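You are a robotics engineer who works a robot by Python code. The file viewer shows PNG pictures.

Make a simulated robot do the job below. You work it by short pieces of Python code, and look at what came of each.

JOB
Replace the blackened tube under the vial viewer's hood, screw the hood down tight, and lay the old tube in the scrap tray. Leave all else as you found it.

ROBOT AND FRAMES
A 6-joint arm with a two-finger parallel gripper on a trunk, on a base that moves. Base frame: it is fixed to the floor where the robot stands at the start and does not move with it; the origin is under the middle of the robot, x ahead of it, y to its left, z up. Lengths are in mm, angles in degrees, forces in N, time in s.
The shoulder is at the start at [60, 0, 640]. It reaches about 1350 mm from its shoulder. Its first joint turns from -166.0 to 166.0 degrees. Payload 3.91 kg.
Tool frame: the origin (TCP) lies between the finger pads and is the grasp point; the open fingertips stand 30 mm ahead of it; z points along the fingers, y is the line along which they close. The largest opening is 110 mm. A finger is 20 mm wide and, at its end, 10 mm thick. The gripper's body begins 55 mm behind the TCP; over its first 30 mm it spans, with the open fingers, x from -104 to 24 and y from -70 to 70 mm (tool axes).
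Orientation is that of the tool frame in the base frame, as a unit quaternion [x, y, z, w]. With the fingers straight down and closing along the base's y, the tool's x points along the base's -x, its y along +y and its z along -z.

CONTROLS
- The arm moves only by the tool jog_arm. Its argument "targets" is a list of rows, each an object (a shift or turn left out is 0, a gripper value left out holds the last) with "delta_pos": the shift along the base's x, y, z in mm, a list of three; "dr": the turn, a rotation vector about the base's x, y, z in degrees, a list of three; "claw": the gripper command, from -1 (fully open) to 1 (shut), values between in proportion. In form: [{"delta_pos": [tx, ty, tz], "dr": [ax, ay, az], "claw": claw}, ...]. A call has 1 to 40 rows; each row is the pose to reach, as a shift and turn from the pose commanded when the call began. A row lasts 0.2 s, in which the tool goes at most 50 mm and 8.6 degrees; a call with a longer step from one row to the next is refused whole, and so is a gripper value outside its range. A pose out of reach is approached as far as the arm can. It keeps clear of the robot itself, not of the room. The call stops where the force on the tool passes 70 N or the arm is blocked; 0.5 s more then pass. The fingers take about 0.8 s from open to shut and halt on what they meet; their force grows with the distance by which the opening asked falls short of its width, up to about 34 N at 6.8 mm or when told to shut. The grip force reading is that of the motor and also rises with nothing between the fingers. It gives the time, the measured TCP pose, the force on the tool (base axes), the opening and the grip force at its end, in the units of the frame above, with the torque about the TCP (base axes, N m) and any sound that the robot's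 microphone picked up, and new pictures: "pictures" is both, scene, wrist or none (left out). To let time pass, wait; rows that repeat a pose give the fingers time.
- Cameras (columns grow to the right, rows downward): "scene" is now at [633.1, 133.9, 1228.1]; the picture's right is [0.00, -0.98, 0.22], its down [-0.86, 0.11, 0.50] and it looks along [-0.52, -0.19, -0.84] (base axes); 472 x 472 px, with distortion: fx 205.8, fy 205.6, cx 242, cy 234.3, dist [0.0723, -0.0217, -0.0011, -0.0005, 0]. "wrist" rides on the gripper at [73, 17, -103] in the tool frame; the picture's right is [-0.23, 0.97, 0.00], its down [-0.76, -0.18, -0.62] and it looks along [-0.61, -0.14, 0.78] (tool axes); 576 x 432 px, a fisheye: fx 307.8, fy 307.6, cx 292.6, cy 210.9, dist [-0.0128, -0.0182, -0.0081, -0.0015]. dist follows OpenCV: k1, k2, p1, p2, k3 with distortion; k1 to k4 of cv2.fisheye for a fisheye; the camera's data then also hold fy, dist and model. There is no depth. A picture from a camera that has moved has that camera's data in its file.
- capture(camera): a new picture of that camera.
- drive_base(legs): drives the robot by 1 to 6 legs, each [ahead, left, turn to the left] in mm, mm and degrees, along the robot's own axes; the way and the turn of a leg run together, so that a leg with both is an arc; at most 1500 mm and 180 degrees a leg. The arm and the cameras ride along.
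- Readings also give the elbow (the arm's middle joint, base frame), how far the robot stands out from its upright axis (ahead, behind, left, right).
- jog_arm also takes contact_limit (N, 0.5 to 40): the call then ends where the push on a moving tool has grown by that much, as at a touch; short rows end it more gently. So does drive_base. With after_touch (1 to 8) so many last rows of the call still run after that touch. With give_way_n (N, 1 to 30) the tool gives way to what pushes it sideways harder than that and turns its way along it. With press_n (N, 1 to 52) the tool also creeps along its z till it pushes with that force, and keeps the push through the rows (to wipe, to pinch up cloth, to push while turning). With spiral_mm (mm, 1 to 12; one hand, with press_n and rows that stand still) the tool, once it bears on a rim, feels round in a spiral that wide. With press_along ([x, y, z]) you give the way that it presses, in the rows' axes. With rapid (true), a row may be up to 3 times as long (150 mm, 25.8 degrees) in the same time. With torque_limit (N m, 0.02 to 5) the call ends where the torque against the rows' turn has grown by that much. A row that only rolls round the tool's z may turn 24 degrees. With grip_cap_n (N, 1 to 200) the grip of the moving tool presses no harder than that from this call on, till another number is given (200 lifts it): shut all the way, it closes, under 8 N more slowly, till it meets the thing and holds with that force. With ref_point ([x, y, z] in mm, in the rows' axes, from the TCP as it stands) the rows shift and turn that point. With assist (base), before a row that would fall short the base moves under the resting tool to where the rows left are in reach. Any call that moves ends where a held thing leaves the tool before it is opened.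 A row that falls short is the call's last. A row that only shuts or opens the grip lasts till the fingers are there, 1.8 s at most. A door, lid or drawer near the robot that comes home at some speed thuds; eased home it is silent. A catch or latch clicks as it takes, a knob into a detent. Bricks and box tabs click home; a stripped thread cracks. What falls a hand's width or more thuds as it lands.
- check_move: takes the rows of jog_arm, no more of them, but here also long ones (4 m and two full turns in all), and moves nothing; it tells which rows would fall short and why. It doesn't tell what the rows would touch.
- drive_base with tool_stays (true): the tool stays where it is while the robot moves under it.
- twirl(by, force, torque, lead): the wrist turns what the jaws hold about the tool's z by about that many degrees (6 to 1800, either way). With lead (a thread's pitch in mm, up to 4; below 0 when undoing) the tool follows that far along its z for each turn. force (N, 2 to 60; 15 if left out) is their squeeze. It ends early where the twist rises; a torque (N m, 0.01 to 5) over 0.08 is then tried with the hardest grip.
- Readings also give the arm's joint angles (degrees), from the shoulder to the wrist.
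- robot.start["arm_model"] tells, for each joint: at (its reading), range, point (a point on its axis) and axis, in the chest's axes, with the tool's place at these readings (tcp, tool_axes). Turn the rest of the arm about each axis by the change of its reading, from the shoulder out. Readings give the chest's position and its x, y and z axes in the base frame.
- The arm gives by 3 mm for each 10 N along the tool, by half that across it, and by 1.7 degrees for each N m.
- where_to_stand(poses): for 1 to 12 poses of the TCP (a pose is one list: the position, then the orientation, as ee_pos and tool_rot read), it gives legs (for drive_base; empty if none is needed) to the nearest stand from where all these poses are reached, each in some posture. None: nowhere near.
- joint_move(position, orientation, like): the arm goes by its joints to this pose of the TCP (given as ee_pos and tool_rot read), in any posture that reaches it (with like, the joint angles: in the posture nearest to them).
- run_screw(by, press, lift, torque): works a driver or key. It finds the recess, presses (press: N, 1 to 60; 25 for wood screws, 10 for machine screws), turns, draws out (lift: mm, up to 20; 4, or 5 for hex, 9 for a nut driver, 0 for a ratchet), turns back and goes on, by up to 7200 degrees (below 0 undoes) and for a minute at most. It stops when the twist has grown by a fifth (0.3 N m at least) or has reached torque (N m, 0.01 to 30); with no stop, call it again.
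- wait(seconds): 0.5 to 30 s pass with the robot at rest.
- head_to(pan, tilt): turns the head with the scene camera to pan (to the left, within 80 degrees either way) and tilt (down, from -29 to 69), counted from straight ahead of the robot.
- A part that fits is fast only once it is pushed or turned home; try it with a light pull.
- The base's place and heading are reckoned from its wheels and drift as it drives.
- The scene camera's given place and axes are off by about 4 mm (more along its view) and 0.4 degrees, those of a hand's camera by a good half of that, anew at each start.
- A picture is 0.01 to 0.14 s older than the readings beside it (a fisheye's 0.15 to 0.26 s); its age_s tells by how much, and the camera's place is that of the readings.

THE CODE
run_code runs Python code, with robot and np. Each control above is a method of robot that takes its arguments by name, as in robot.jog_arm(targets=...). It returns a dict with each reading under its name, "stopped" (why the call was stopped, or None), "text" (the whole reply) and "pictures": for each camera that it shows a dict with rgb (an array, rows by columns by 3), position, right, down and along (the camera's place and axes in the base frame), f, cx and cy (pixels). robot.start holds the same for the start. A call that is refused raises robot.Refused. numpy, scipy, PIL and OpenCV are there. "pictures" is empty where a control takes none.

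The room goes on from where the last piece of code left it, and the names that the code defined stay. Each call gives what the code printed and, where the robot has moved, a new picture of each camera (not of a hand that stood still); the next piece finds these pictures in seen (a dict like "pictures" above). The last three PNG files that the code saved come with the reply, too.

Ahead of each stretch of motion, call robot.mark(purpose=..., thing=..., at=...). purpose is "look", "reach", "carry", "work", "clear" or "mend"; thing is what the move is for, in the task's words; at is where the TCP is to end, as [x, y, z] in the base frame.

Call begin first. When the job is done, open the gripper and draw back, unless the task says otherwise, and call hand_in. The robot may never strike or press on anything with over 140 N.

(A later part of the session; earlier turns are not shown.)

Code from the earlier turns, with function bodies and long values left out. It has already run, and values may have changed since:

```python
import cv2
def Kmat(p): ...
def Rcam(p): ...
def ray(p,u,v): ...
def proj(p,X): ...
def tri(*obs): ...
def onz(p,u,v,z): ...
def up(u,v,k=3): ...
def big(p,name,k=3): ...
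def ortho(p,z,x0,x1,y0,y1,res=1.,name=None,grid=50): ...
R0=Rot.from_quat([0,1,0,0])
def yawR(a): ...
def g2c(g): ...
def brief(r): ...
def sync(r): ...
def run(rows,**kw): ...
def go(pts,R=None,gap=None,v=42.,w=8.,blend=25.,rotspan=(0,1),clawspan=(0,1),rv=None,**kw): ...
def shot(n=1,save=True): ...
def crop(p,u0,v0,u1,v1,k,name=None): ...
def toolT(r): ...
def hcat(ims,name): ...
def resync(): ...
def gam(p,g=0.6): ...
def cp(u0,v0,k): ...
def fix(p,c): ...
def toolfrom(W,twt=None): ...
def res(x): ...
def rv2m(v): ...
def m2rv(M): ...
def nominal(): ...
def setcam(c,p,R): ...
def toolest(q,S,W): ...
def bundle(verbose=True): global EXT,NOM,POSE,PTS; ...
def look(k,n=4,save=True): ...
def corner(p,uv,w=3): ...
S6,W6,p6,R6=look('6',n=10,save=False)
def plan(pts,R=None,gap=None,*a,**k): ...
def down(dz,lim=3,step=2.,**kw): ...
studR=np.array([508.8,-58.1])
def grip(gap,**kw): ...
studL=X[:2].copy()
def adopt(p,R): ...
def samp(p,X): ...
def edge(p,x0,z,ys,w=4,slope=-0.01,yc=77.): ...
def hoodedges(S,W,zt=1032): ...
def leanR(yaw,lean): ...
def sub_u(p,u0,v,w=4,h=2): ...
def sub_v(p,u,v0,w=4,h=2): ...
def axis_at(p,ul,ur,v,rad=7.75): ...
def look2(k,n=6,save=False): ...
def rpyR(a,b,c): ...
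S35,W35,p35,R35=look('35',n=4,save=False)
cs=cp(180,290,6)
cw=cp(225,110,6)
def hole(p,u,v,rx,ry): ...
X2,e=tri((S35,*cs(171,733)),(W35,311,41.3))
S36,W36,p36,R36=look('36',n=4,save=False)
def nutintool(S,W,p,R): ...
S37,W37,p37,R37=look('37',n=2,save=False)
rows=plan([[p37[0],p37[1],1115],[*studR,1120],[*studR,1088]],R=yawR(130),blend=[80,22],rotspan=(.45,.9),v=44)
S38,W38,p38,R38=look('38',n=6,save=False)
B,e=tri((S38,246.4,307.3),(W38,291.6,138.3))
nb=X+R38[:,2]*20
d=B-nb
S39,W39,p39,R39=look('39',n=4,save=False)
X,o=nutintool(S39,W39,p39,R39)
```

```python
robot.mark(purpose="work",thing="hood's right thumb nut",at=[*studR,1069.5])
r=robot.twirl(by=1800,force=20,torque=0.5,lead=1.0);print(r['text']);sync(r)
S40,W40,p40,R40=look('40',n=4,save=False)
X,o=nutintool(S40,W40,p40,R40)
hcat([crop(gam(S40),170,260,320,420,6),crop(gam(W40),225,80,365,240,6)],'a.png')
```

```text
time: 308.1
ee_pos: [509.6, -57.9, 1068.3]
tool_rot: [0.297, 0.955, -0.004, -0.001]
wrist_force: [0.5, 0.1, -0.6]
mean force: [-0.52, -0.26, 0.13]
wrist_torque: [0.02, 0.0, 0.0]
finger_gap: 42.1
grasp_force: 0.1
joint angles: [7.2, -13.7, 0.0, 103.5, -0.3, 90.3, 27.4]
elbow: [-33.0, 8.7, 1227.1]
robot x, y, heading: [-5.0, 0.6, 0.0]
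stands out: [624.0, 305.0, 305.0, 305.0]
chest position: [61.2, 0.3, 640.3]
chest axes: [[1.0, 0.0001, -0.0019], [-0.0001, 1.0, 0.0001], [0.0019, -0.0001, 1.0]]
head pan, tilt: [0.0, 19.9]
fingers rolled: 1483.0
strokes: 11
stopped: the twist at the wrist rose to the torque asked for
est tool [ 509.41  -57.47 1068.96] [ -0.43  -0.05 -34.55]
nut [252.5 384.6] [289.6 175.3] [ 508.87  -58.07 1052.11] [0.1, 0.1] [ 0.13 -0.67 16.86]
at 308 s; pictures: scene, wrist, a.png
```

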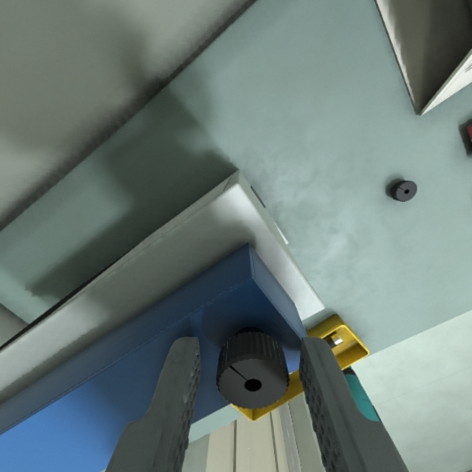

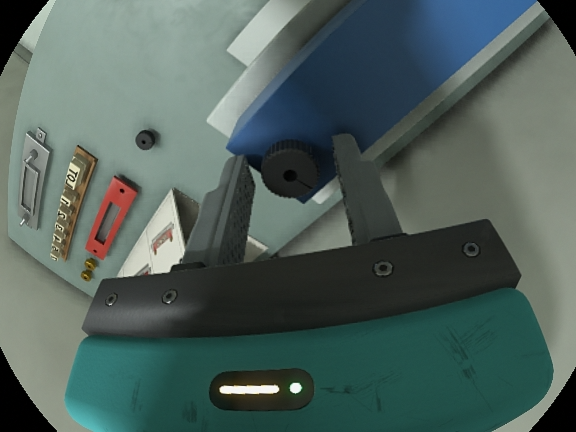

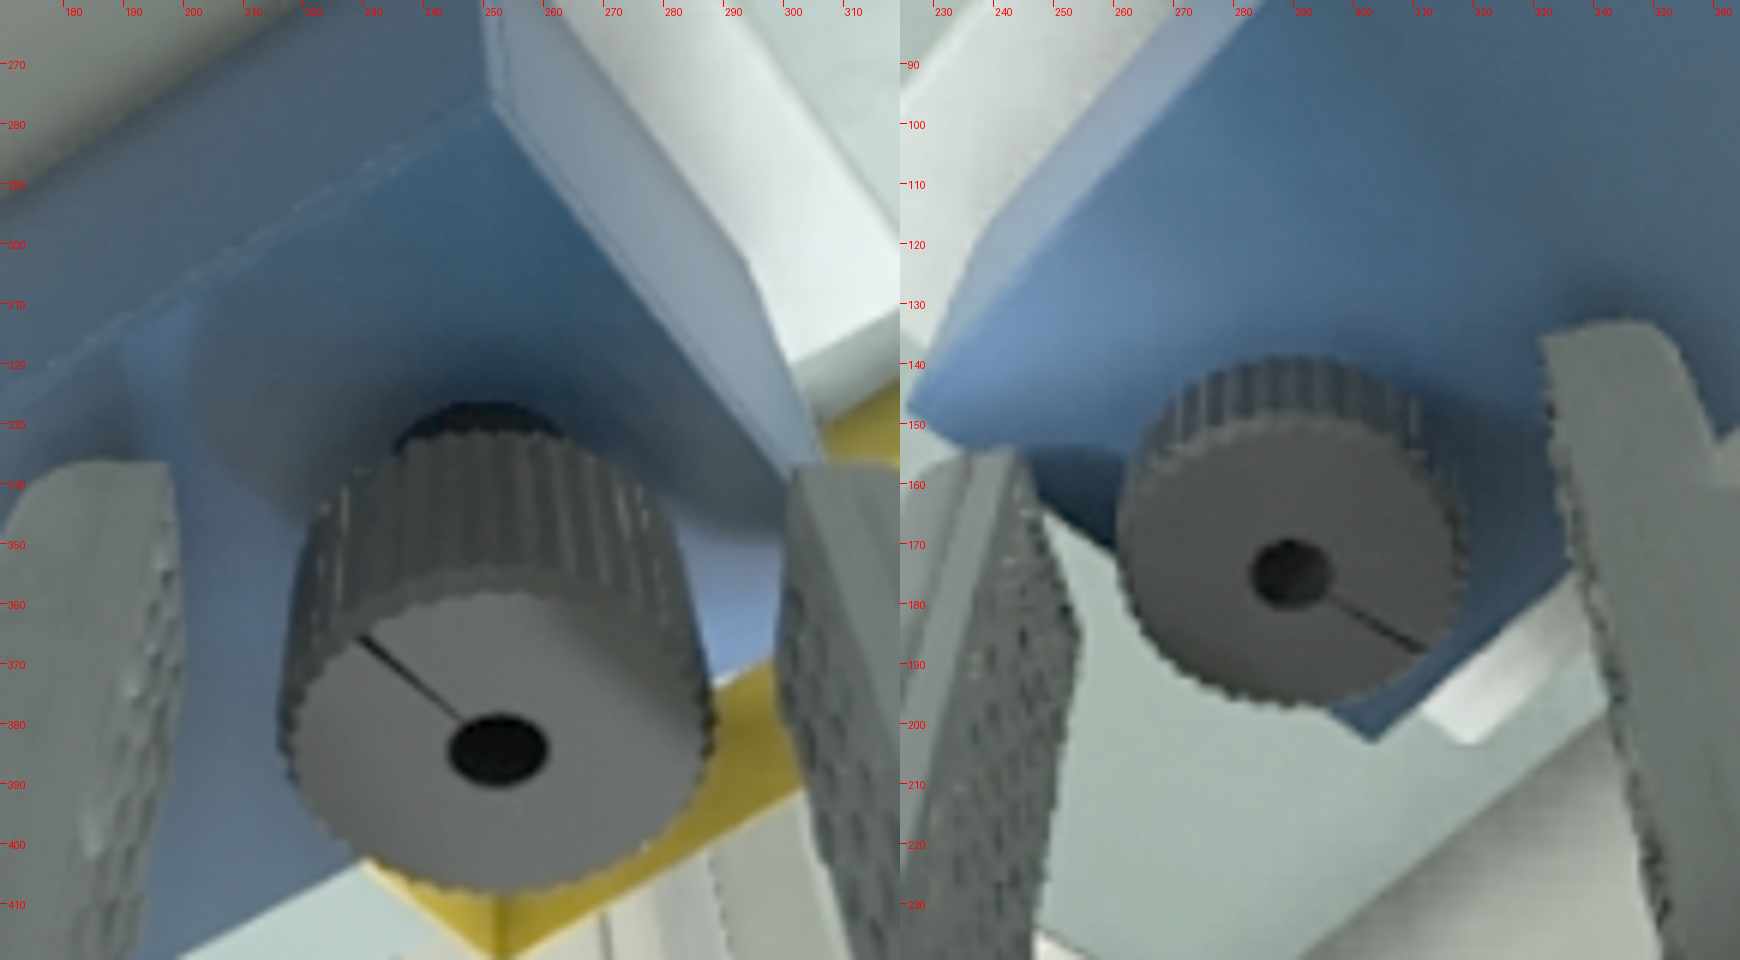

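```python
print('hood corner',tri((S40,251.5,277),(W40,303.3,203.8)))
adopt(p40,R40);G=np.array([414.8,-259.6,836.6])
robot.mark(purpose="reach",thing="hood's left thumb nut",at=G.tolist())
rows=plan([[p40[0],p40[1],1112],[G[0],G[1],1100],[G[0],G[1],862]],R=yawR(45),gap=46,blend=[18,90],rotspan=(.03,.85),clawspan=(.2,.7),v=42,w=8.4)
print(np.array([q['delta_pos']+[q['dr'][2]] for q in rows]).round()+np.r_[p40.round(),-35])
r=run(rows)
S41,W41,p41,R41=look('41',n=4,save=False)
hcat([crop(gam(S41),180,290,320,420,6),crop(gam(W41),225,110,365,240,6)],'a.png')
```

```text
hood corner (array([ 535.79,  -76.85, 1031.84]), [0.2, 0.2])
[[ 509.  -57. 1079.  -35.]
 [ 507.  -61. 1107.  -30.]
 [ 491.  -96. 1110.  -21.]
 [ 474. -132. 1108.  -13.]
 [ 457. -167. 1105.   -5.]
 [ 441. -203. 1101.    3.]
 [ 426. -234. 1083.   11.]
 [ 417. -254. 1051.   20.]
 [ 414. -259. 1012.   28.]
 [ 414. -259.  972.   36.]
 [ 414. -259.  933.   44.]
 [ 414. -259.  894.   45.]
 [ 414. -259.  870.   45.]
 [ 414. -259.  862.   45.]]
t 312.1 pos [414.2, -258.6, 862.0] rpy [ 0.11 -0.04 44.92] F [-0.2, 0.9, -0.4] T [-0.01, 0.03, 0.01] gap 46.4 gf 0.1 J [36.2, -12.9, 0.0, 124.7, 0.0, 68.2, -81.2] STOP None
    joints allow a turn about the tool's z of : [250.0, -90.0]
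est tool [ 415.29 -258.61  861.51] [ 0.08 -0.04 45.04]
at 312 s; pictures: scene, wrist, a.png
```

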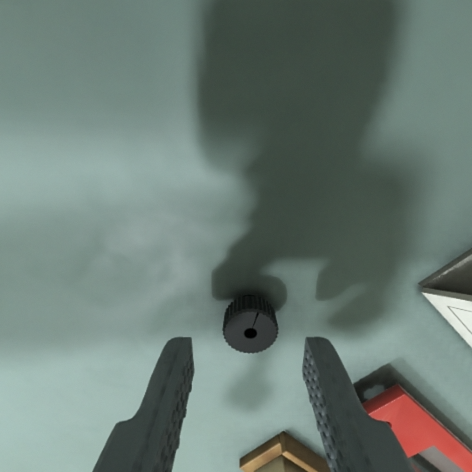

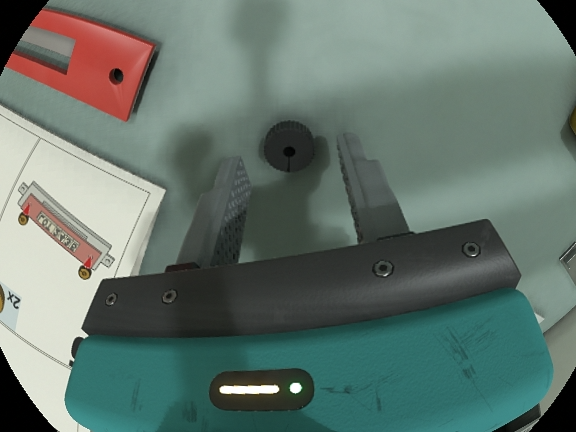

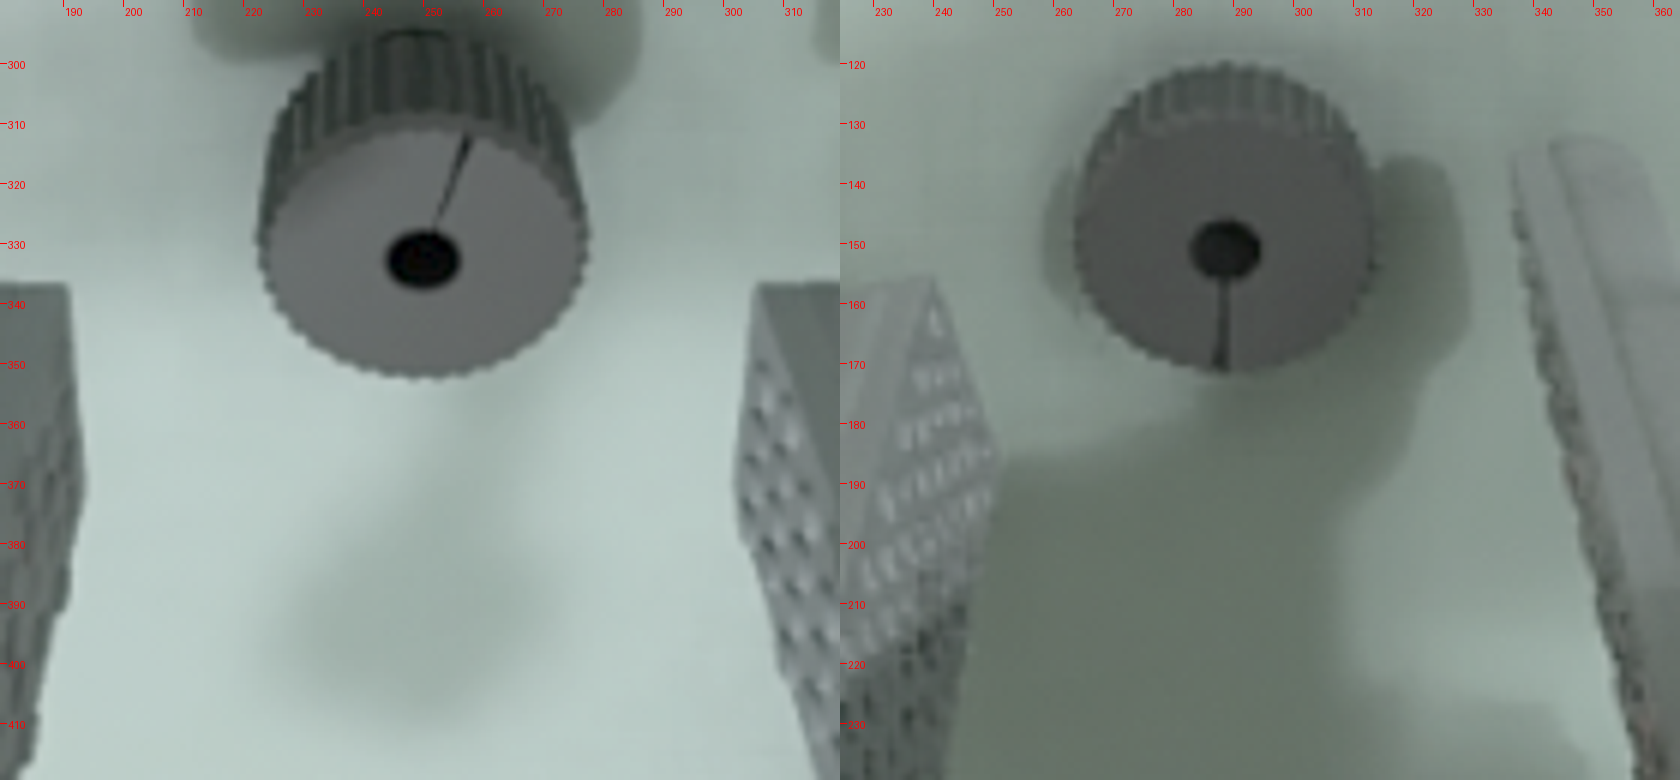

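```python
X,e=tri((S41,*cs(423,260)),(W41,*cw(1225-840,250)));print(X,e)
adopt(p41,R41)
r=go([X+[0,0,16.5]],gap=38,v=16)
S42,W42,p42,R42=look('42',n=4,save=False)
X,o=nutintool(S42,W42,p42,R42)
hcat([crop(gam(S42),180,290,320,420,6),crop(gam(W42),225,110,365,240,6)],'b.png')
assert np.linalg.norm(o[:2])<2.5 and 15<o[2]<19.5
d=X-p42
r=run([{'delta_pos':[d[0],d[1],0],'claw':g2c(33)},{'delta_pos':[d[0],d[1],0],'claw':1}]) if abs(o[0])>.6 else grip(0)
assert 25<r['finger_gap']<28.5
S43,W43,p43,R43=look('43',n=2,save=False);X,o=nutintool(S43,W43,p43,R43);adopt(p43,R43)
robot.mark(purpose="carry",thing="hood's left thumb nut",at=[*studL,1074])
rows=plan([[p43[0],p43[1],1125],[*studL,1125],[*studL,1089]],R=yawR(130),blend=[90,26],rotspan=(.3,.93),v=44)
print(np.array([q['delta_pos'] for q in rows]).round()+p43.round())
r=run(rows)
S44,W44,p44,R44=look('44',n=6,save=False)
X,o=nutintool(S44,W44,p44,R44)
hcat([crop(gam(S44),180,260,330,420,6),crop(gam(W44),225,60,365,220,6)],'a.png')
```

```text
[ 415.81 -259.53  820.73] [0.2, 0.2]
t 313.0 pos [414.1, -260.8, 836.5] rpy [ 0.15  0.06 44.92] F [0.4, 0.1, -0.5] T [0.04, 0.01, 0.0] gap 37.6 gf 0.0 J [36.3, -12.0, 0.0, 126.6, 0.0, 65.5, -81.3] STOP None
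    joints allow a turn about the tool's z of : [250.0, -90.0]
est tool [ 415.15 -259.94  837.6 ] [ 0.16  0.03 45.01]
nut [250.1 382.7] [290.7 172.7] [ 414.54 -260.36  819.69] [0.0, 0.0] [ 0.71  0.08 17.92]
t 313.9 pos [414.0, -259.7, 836.8] rpy [ 0.3   0.12 45.03] F [0.4, -0.3, -0.5] T [0.0, -0.02, 0.01] gap 26.5 gf 34.2 J [36.4, -12.0, 0.0, 126.6, 0.0, 65.6, -81.5] STOP None
    joints allow a turn about the tool's z of : [250.0, -90.0]
est tool [ 414.55 -260.6   837.52] [ 0.28  0.08 45.07]
nut [248.5 381.8] [292.2 175.6] [ 414.48 -259.71  820.22] [0.1, 0.1] [-0.6   0.59 17.3 ]
[[ 415. -261.  849.]
 [ 415. -261.  881.]
 [ 415. -261.  923.]
 [ 415. -261.  966.]
 [ 415. -261. 1009.]
 [ 415. -260. 1052.]
 [ 418. -247. 1092.]
 [ 424. -215. 1118.]
 [ 432. -174. 1125.]
 [ 440. -132. 1125.]
 [ 448.  -90. 1125.]
 [ 456.  -48. 1125.]
 [ 464.   -6. 1125.]
 [ 473.   36. 1125.]
 [ 481.   78. 1125.]
 [ 489.  120. 1125.]
 [ 497.  162. 1125.]
 [ 505.  203. 1121.]
 [ 507.  211. 1098.]
 [ 507.  211. 1089.]]
t 319.2 pos [507.1, 210.8, 1088.0] rpy [ -0.26  -0.25 129.79] F [-0.5, 0.5, 0.3] T [-0.02, -0.03, 0.02] gap 26.5 gf 34.0 J [-25.2, -9.8, 0.0, 98.0, 0.3, 91.5, -104.5] STOP None
    joints allow a turn about the tool's z of : [270.0, -60.0]
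est tool [ 506.6   211.41 1088.64] [ -0.29  -0.31 129.77]
nut [249.  380.7] [291.5 175.4] [ 505.94  211.82 1070.95] [0.1, 0.1] [-0.64  0.33 17.69]
at 319 s; pictures: scene, wrist, b.png, a.png
```

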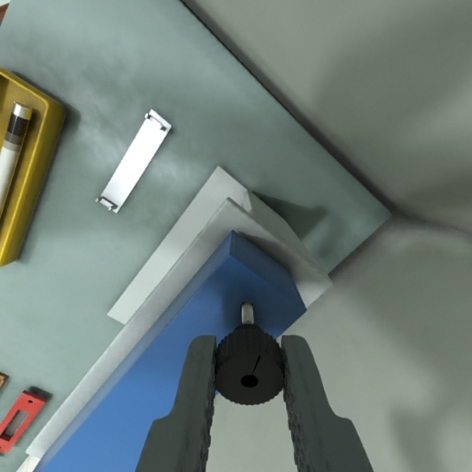

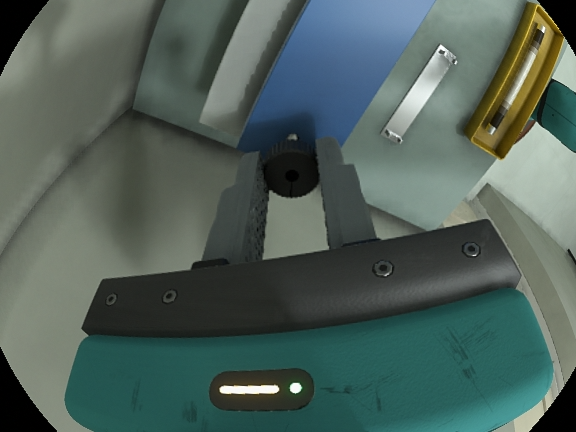

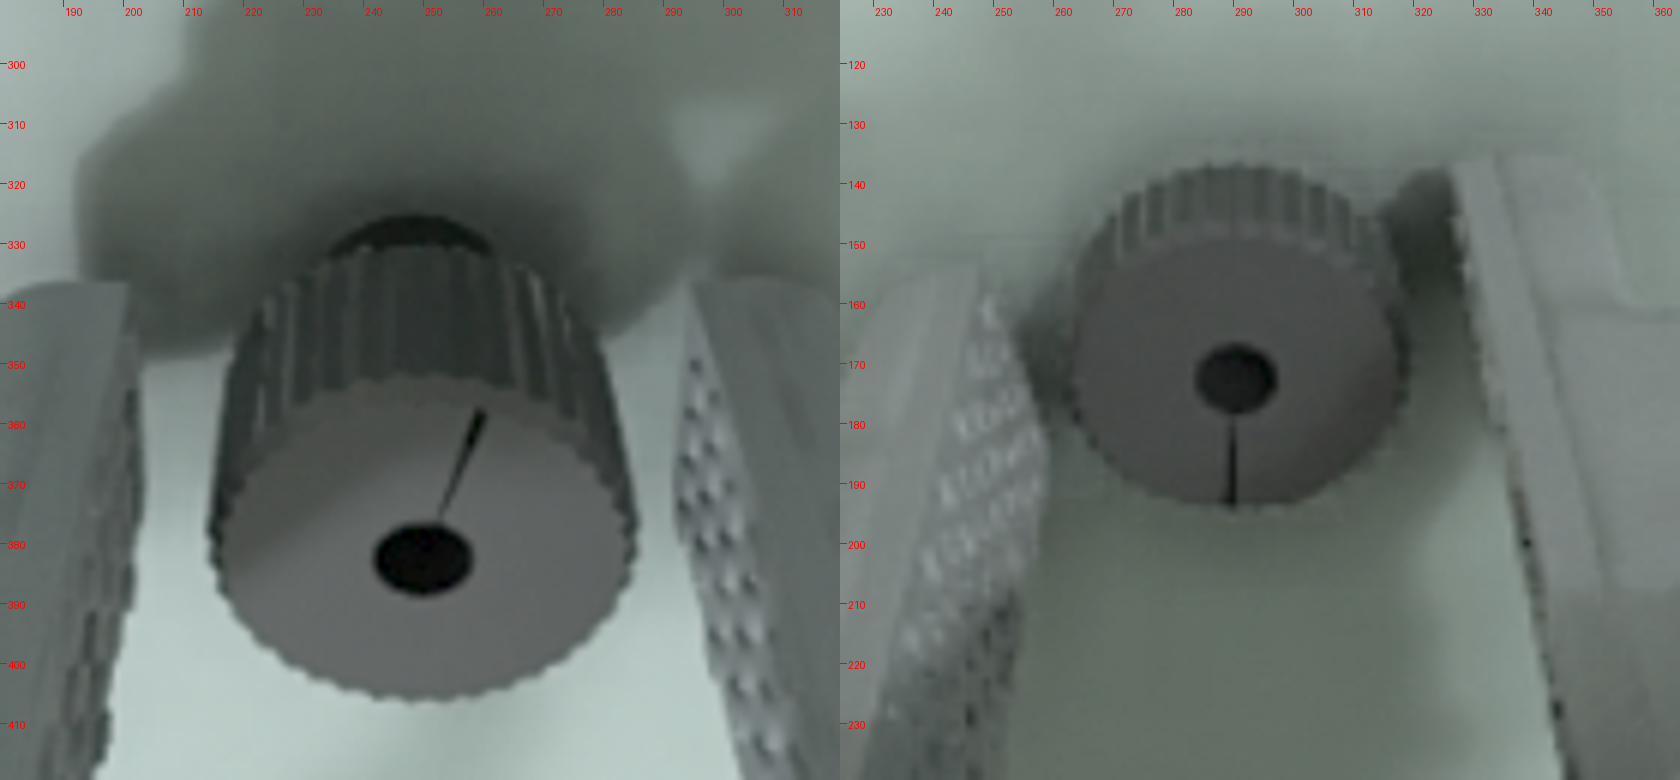

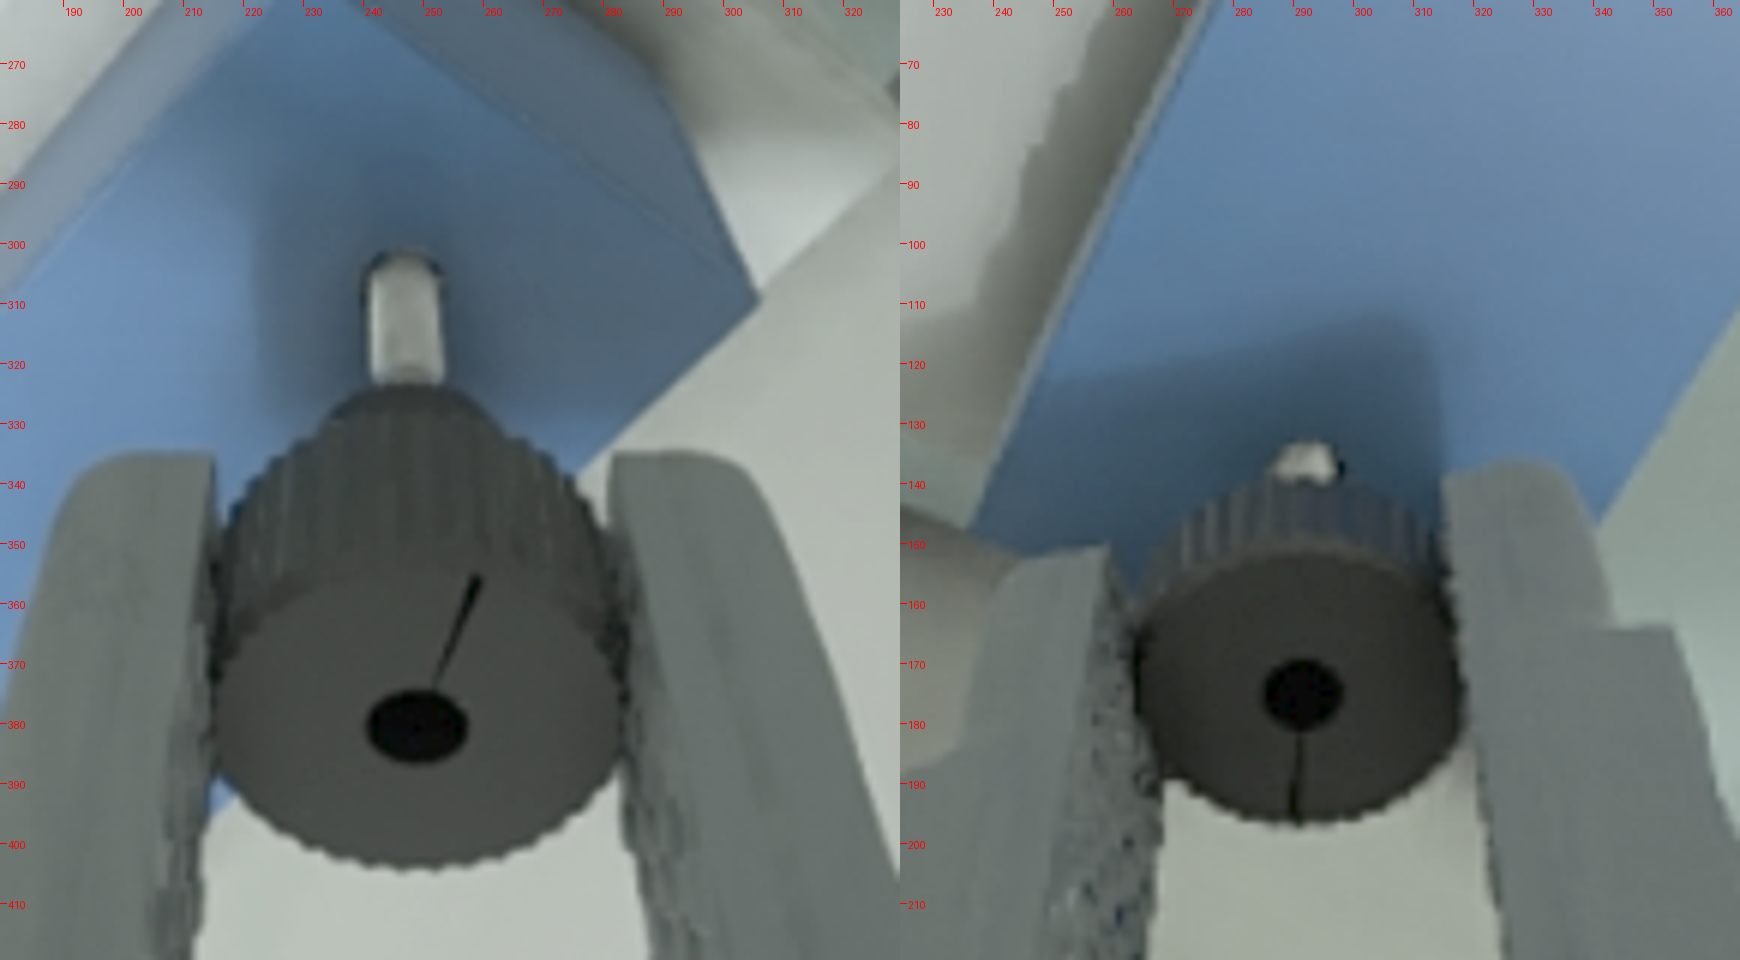

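```python
B,e=tri((S44,246.8,307.0),(W44,291.9,137.8));nb=X+R44[:,2]*20;d=B-nb;print(B,e,nb,d)
assert np.linalg.norm(d[:2])<2.5
adopt(p44,R44)
r=run([{'delta_pos':[d[0],d[1],-z]} for z in(3,6,9,11.5,14,16,18,20)],contact_limit=4)
S45,W45,p45,R45=look('45',n=4,save=False)
X,o=nutintool(S45,W45,p45,R45)
if r['stopped'] and X[2]<1057.3:
    robot.mark(purpose="work",thing="hood's left thumb nut",at=[*studL,1069.5])
    r=robot.twirl(by=1800,force=20,torque=0.5,lead=1.0);print(r['text']);sync(r)
S46,W46,p46,R46=look('46',n=4,save=False)
X,o=nutintool(S46,W46,p46,R46)
hcat([crop(gam(S46),170,260,320,420,6),crop(gam(W46),225,80,365,240,6)],'a.png')
```

```text
[ 506.18  212.05 1030.35] [0.0, 0.0] [ 505.95  211.97 1050.95] [  0.24   0.08 -20.6 ]
t 321.3 pos [506.2, 211.4, 1073.1] rpy [ -0.11  -0.3  129.79] F [-0.7, 0.4, 0.5] T [-0.04, 0.03, 0.01] gap 26.5 gf 33.3 J [-25.2, -9.9, 0.0, 99.7, 0.3, 89.9, -104.5] STOP stopped in row 8: the force on the tool changed by as much as was asked; the commanded pose now lies on the row's line, as far along as the tool got
    joints allow a turn about the tool's z of : [270.0, -60.0]
    stopped in row 8 : the force on the tool changed by as much as was asked; the commanded pose now lies on the row's line, as far along as the tool got
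est tool [ 506.37  211.81 1073.56] [ -0.17  -0.3  129.77]
nut [249.1 380.3] [291.6 175.3] [ 505.68  212.23 1055.75] [0.1, 0.1] [-0.67  0.31 17.81]
time: 386.1
ee_pos: [505.9, 212.7, 1069.9]
tool_rot: [0.207, 0.978, -0.001, -0.003]
wrist_force: [-0.5, 0.1, 0.2]
mean force: [0.26, 0.04, 0.44]
wrist_torque: [-0.01, 0.01, -0.01]
finger_gap: 41.2
grasp_force: 0.2
joint angles: [-25.4, -9.8, 0.0, 100.1, 0.2, 89.9, 49.2]
elbow: [9.9, -23.7, 1234.7]
robot x, y, heading: [-5.0, 0.6, 0.0]
stands out: [625.0, 305.0, 305.0, 305.0]
chest position: [62.4, 0.4, 639.7]
chest axes: [[1.0, 0.0, -0.0021], [0.0, 1.0, -0.0005], [0.0021, 0.0005, 1.0]]
head pan, tilt: [0.0, 19.9]
fingers rolled: 1467.0
strokes: 11
stopped: the twist at the wrist rose to the torque asked for
est tool [ 505.54  212.46 1069.17] [ -0.12   0.26 -23.79]
nut [250.3 382.5] [291.5 175.6] [ 505.93  212.38 1051.98] [0.1, 0.1] [-0.47  0.12 17.18]
at 386 s; pictures: scene, wrist, a.png
```

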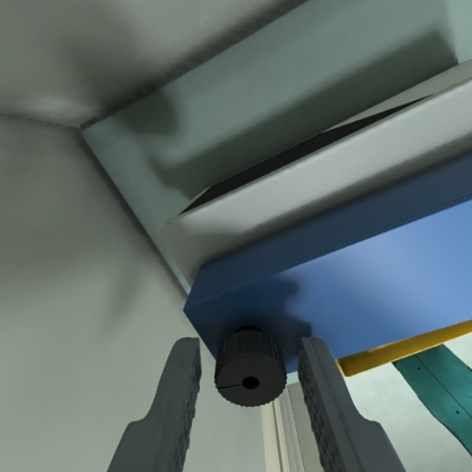

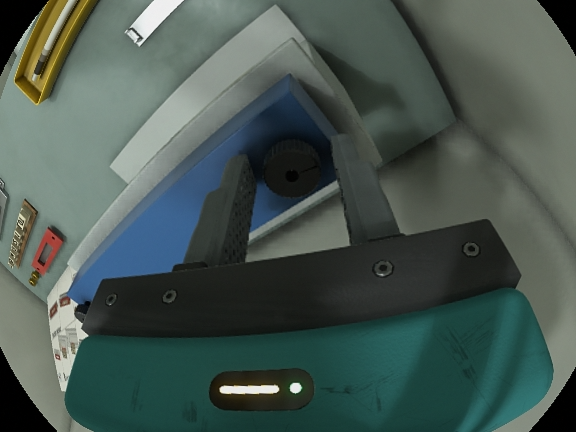

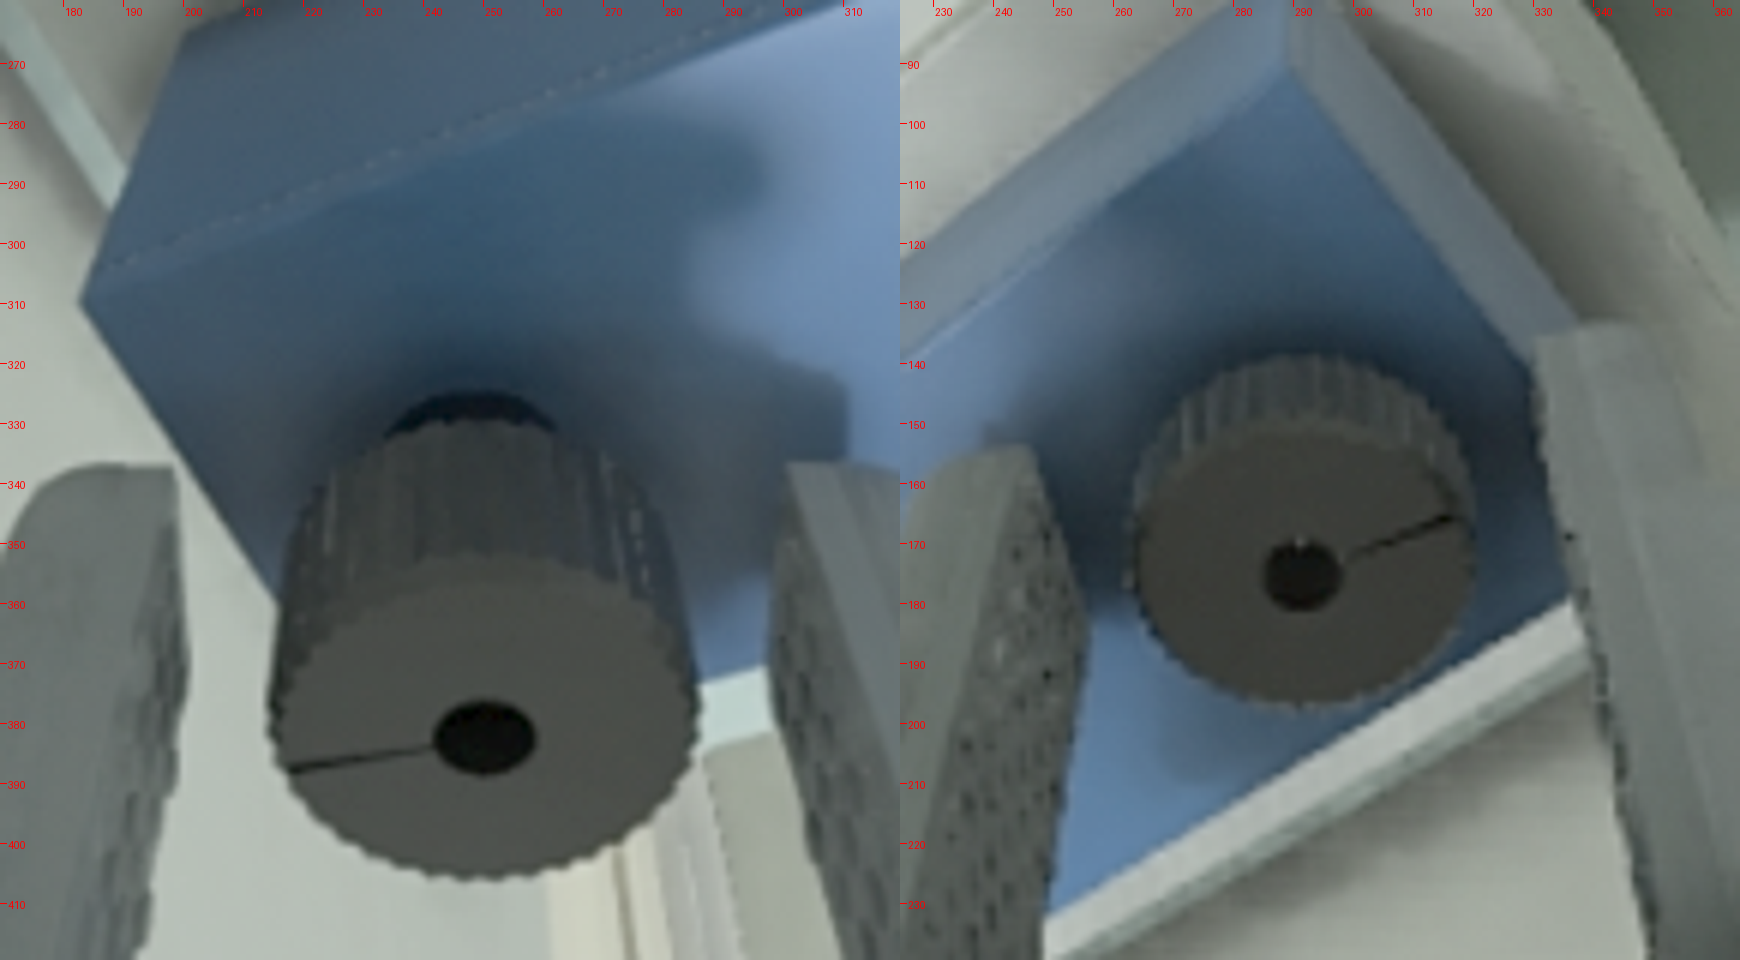

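```python
adopt(p46,R46)
robot.mark(purpose="clear",thing="hood",at=[400,80,1220])
r=go([[p46[0],p46[1],1130],[400,80,1220]],R=R0,gap=110,blend=40,rotspan=(.15,1),clawspan=(.15,.9))
S47,W47,p47,R47=look('47',n=4)
```

```text
t 388.4 pos [400.2, 80.1, 1219.5] rpy [ 0.11 -0.23  0.23] F [0.5, -1.0, -0.5] T [0.02, -0.01, -0.03] gap 109.9 gf 0.1 J [-13.0, -19.9, 0.0, 91.9, 0.1, 107.8, 12.8] STOP None
    joints allow a turn about the tool's z of : [130.0, -160.0]
est tool [ 400.44   79.4  1220.17] [ 0.1  -0.23  0.27]
at 388 s; pictures: scene, wrist, scene.png, wrist.png
```

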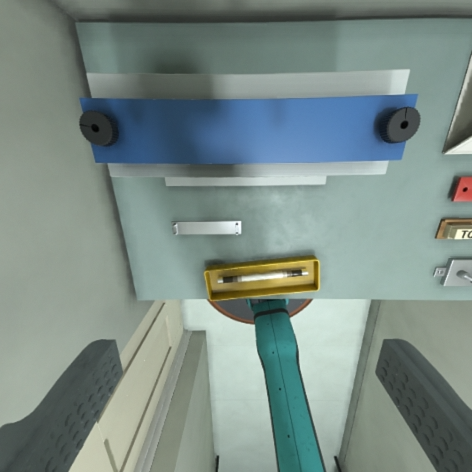

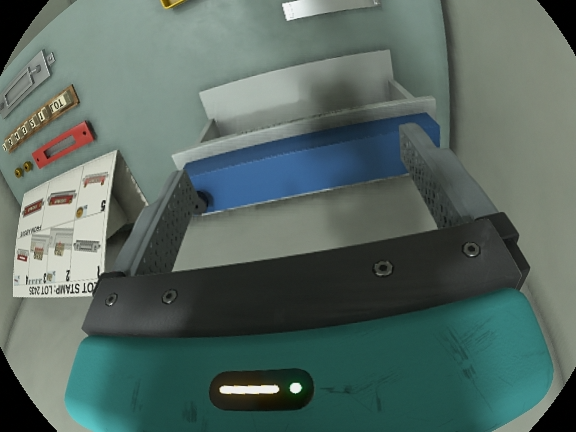

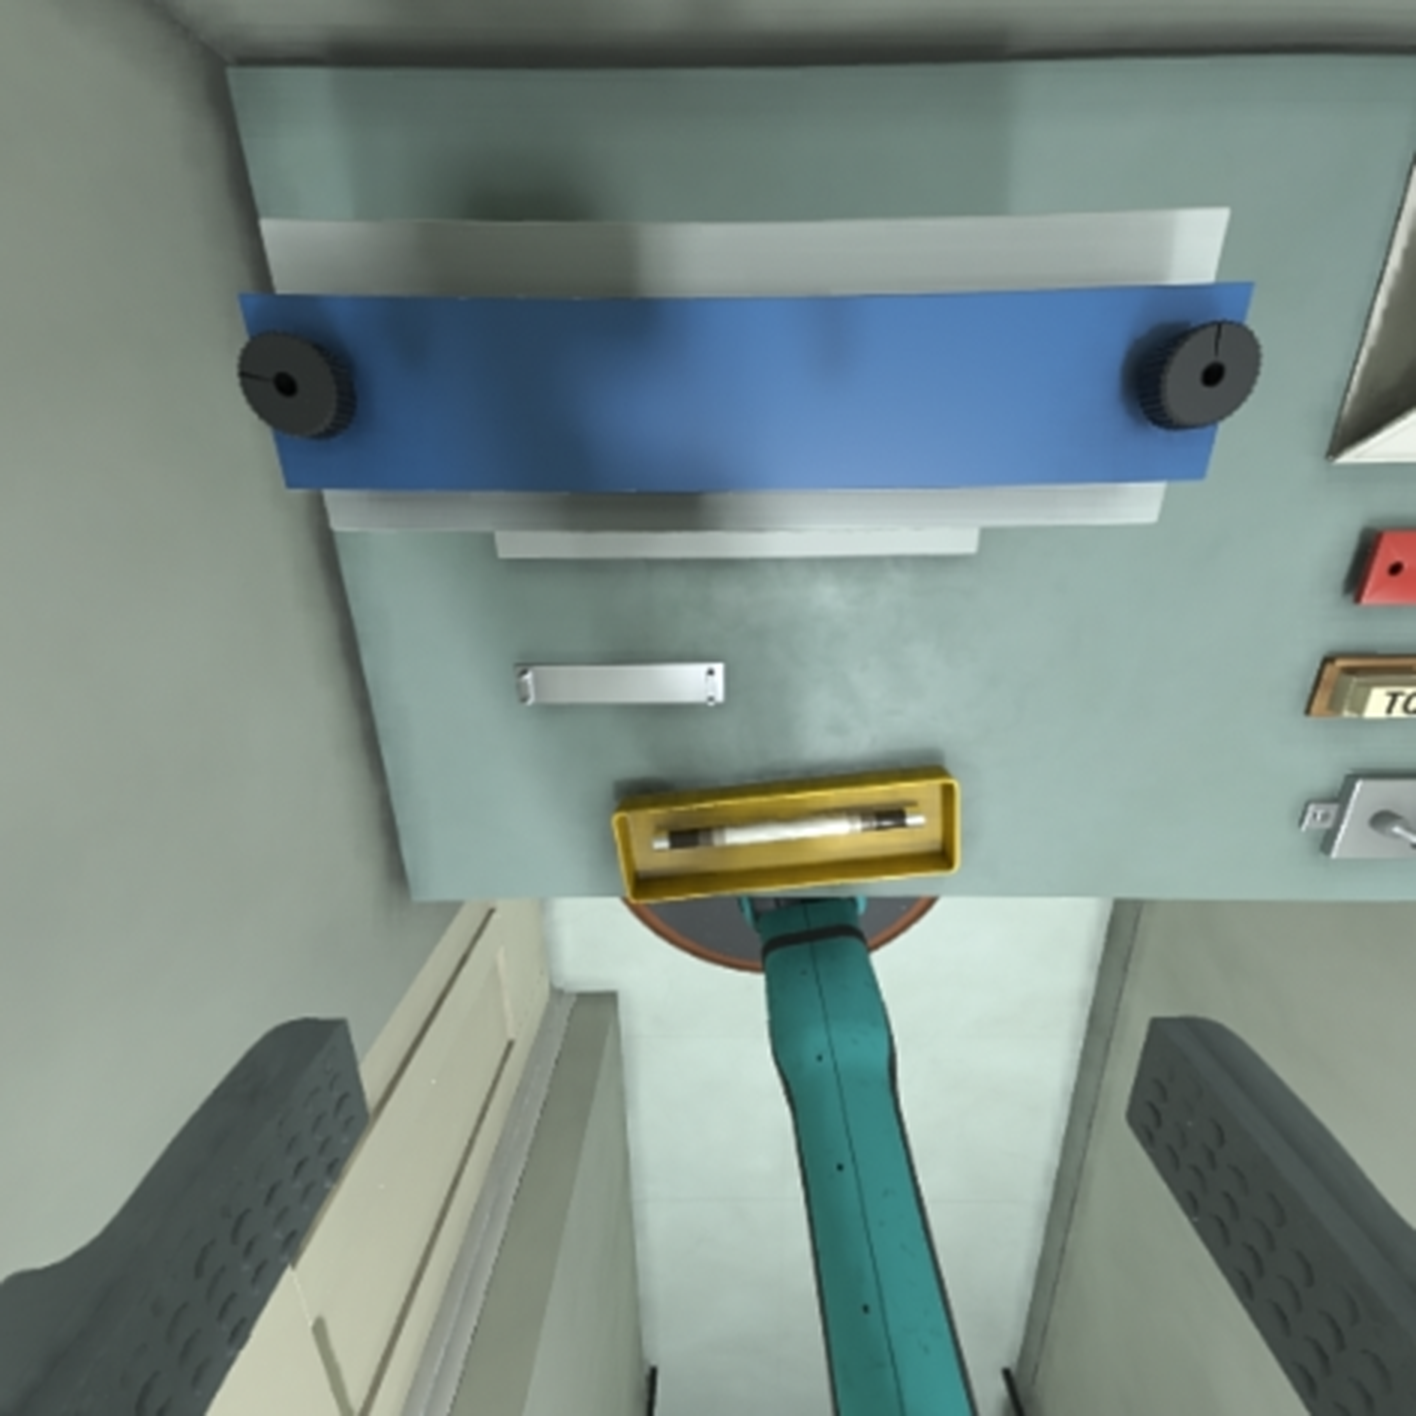

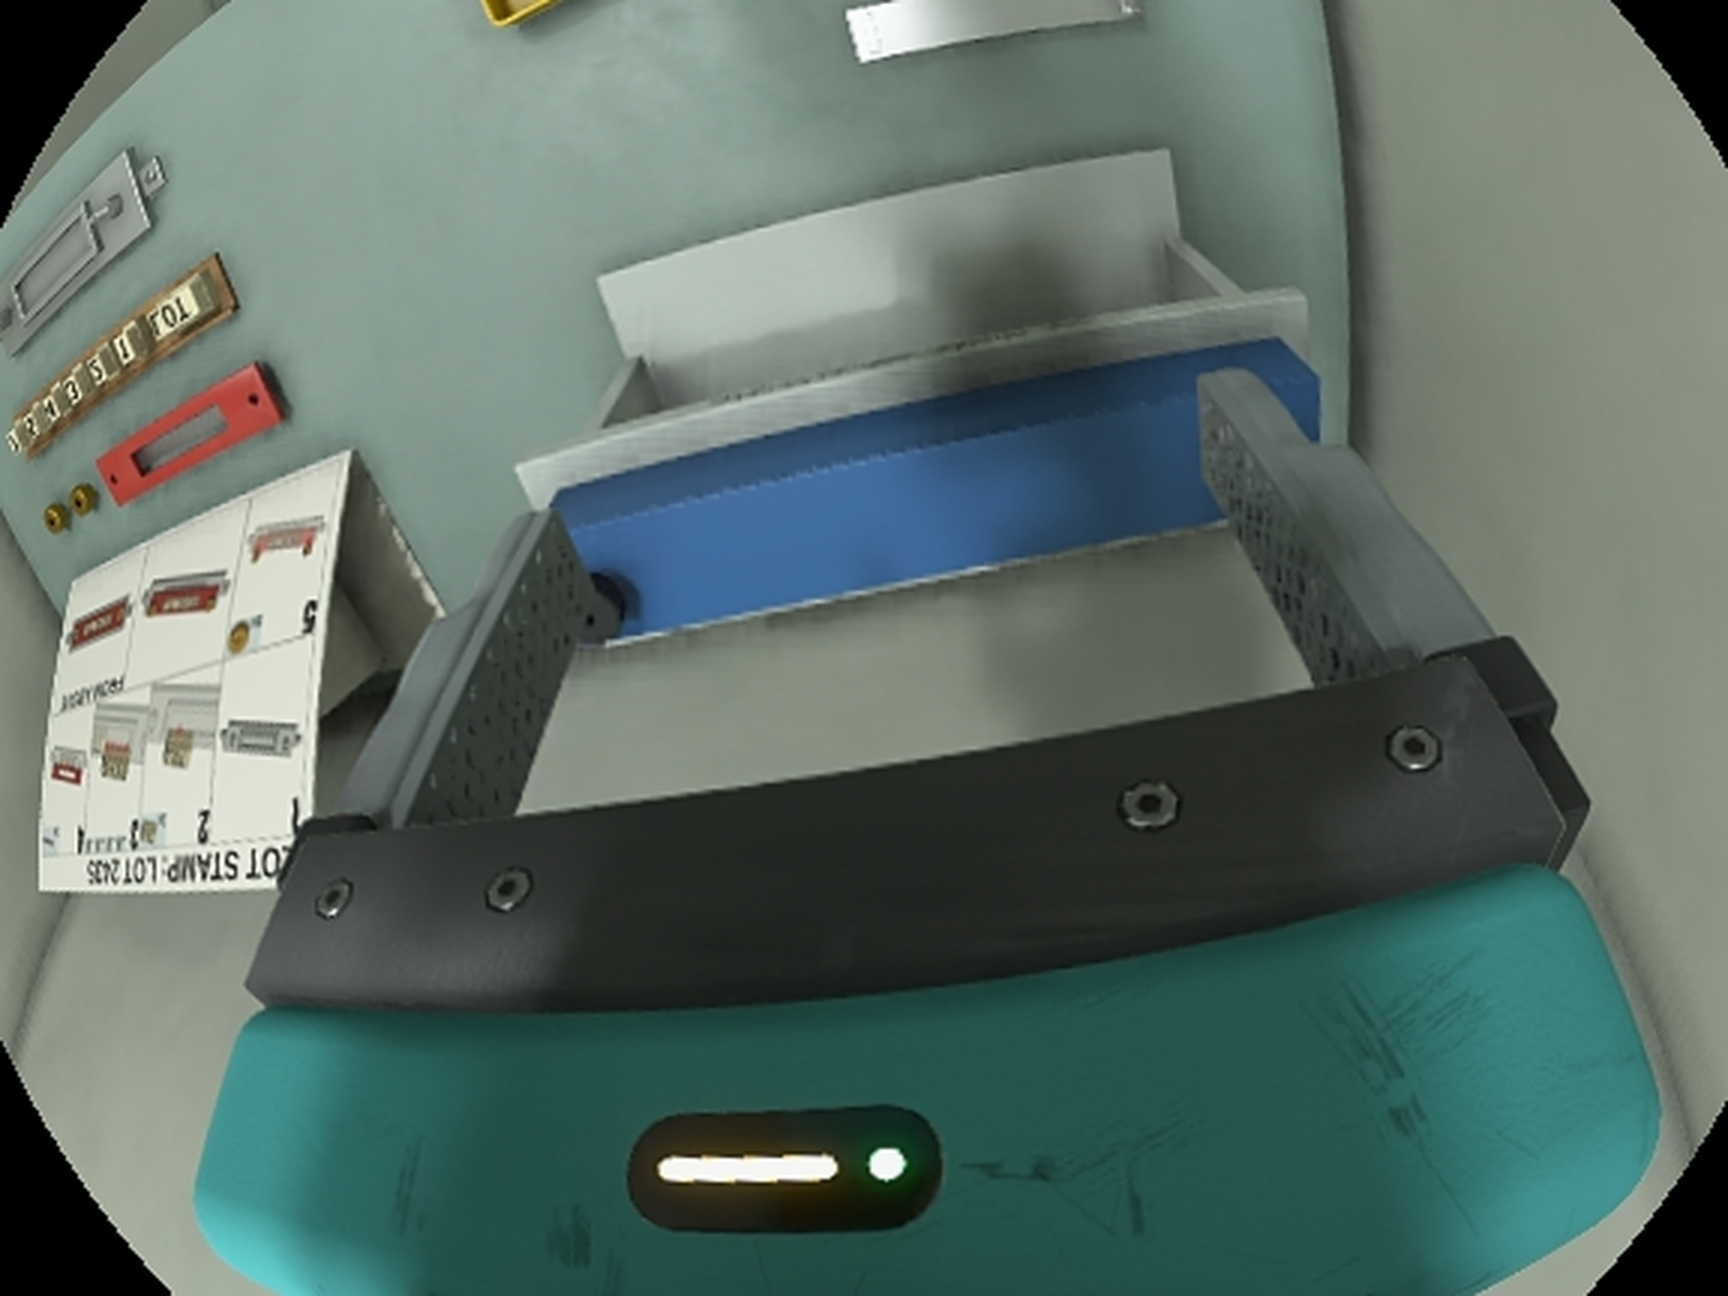

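Request:
hand_in()

```text
Handed in.
```

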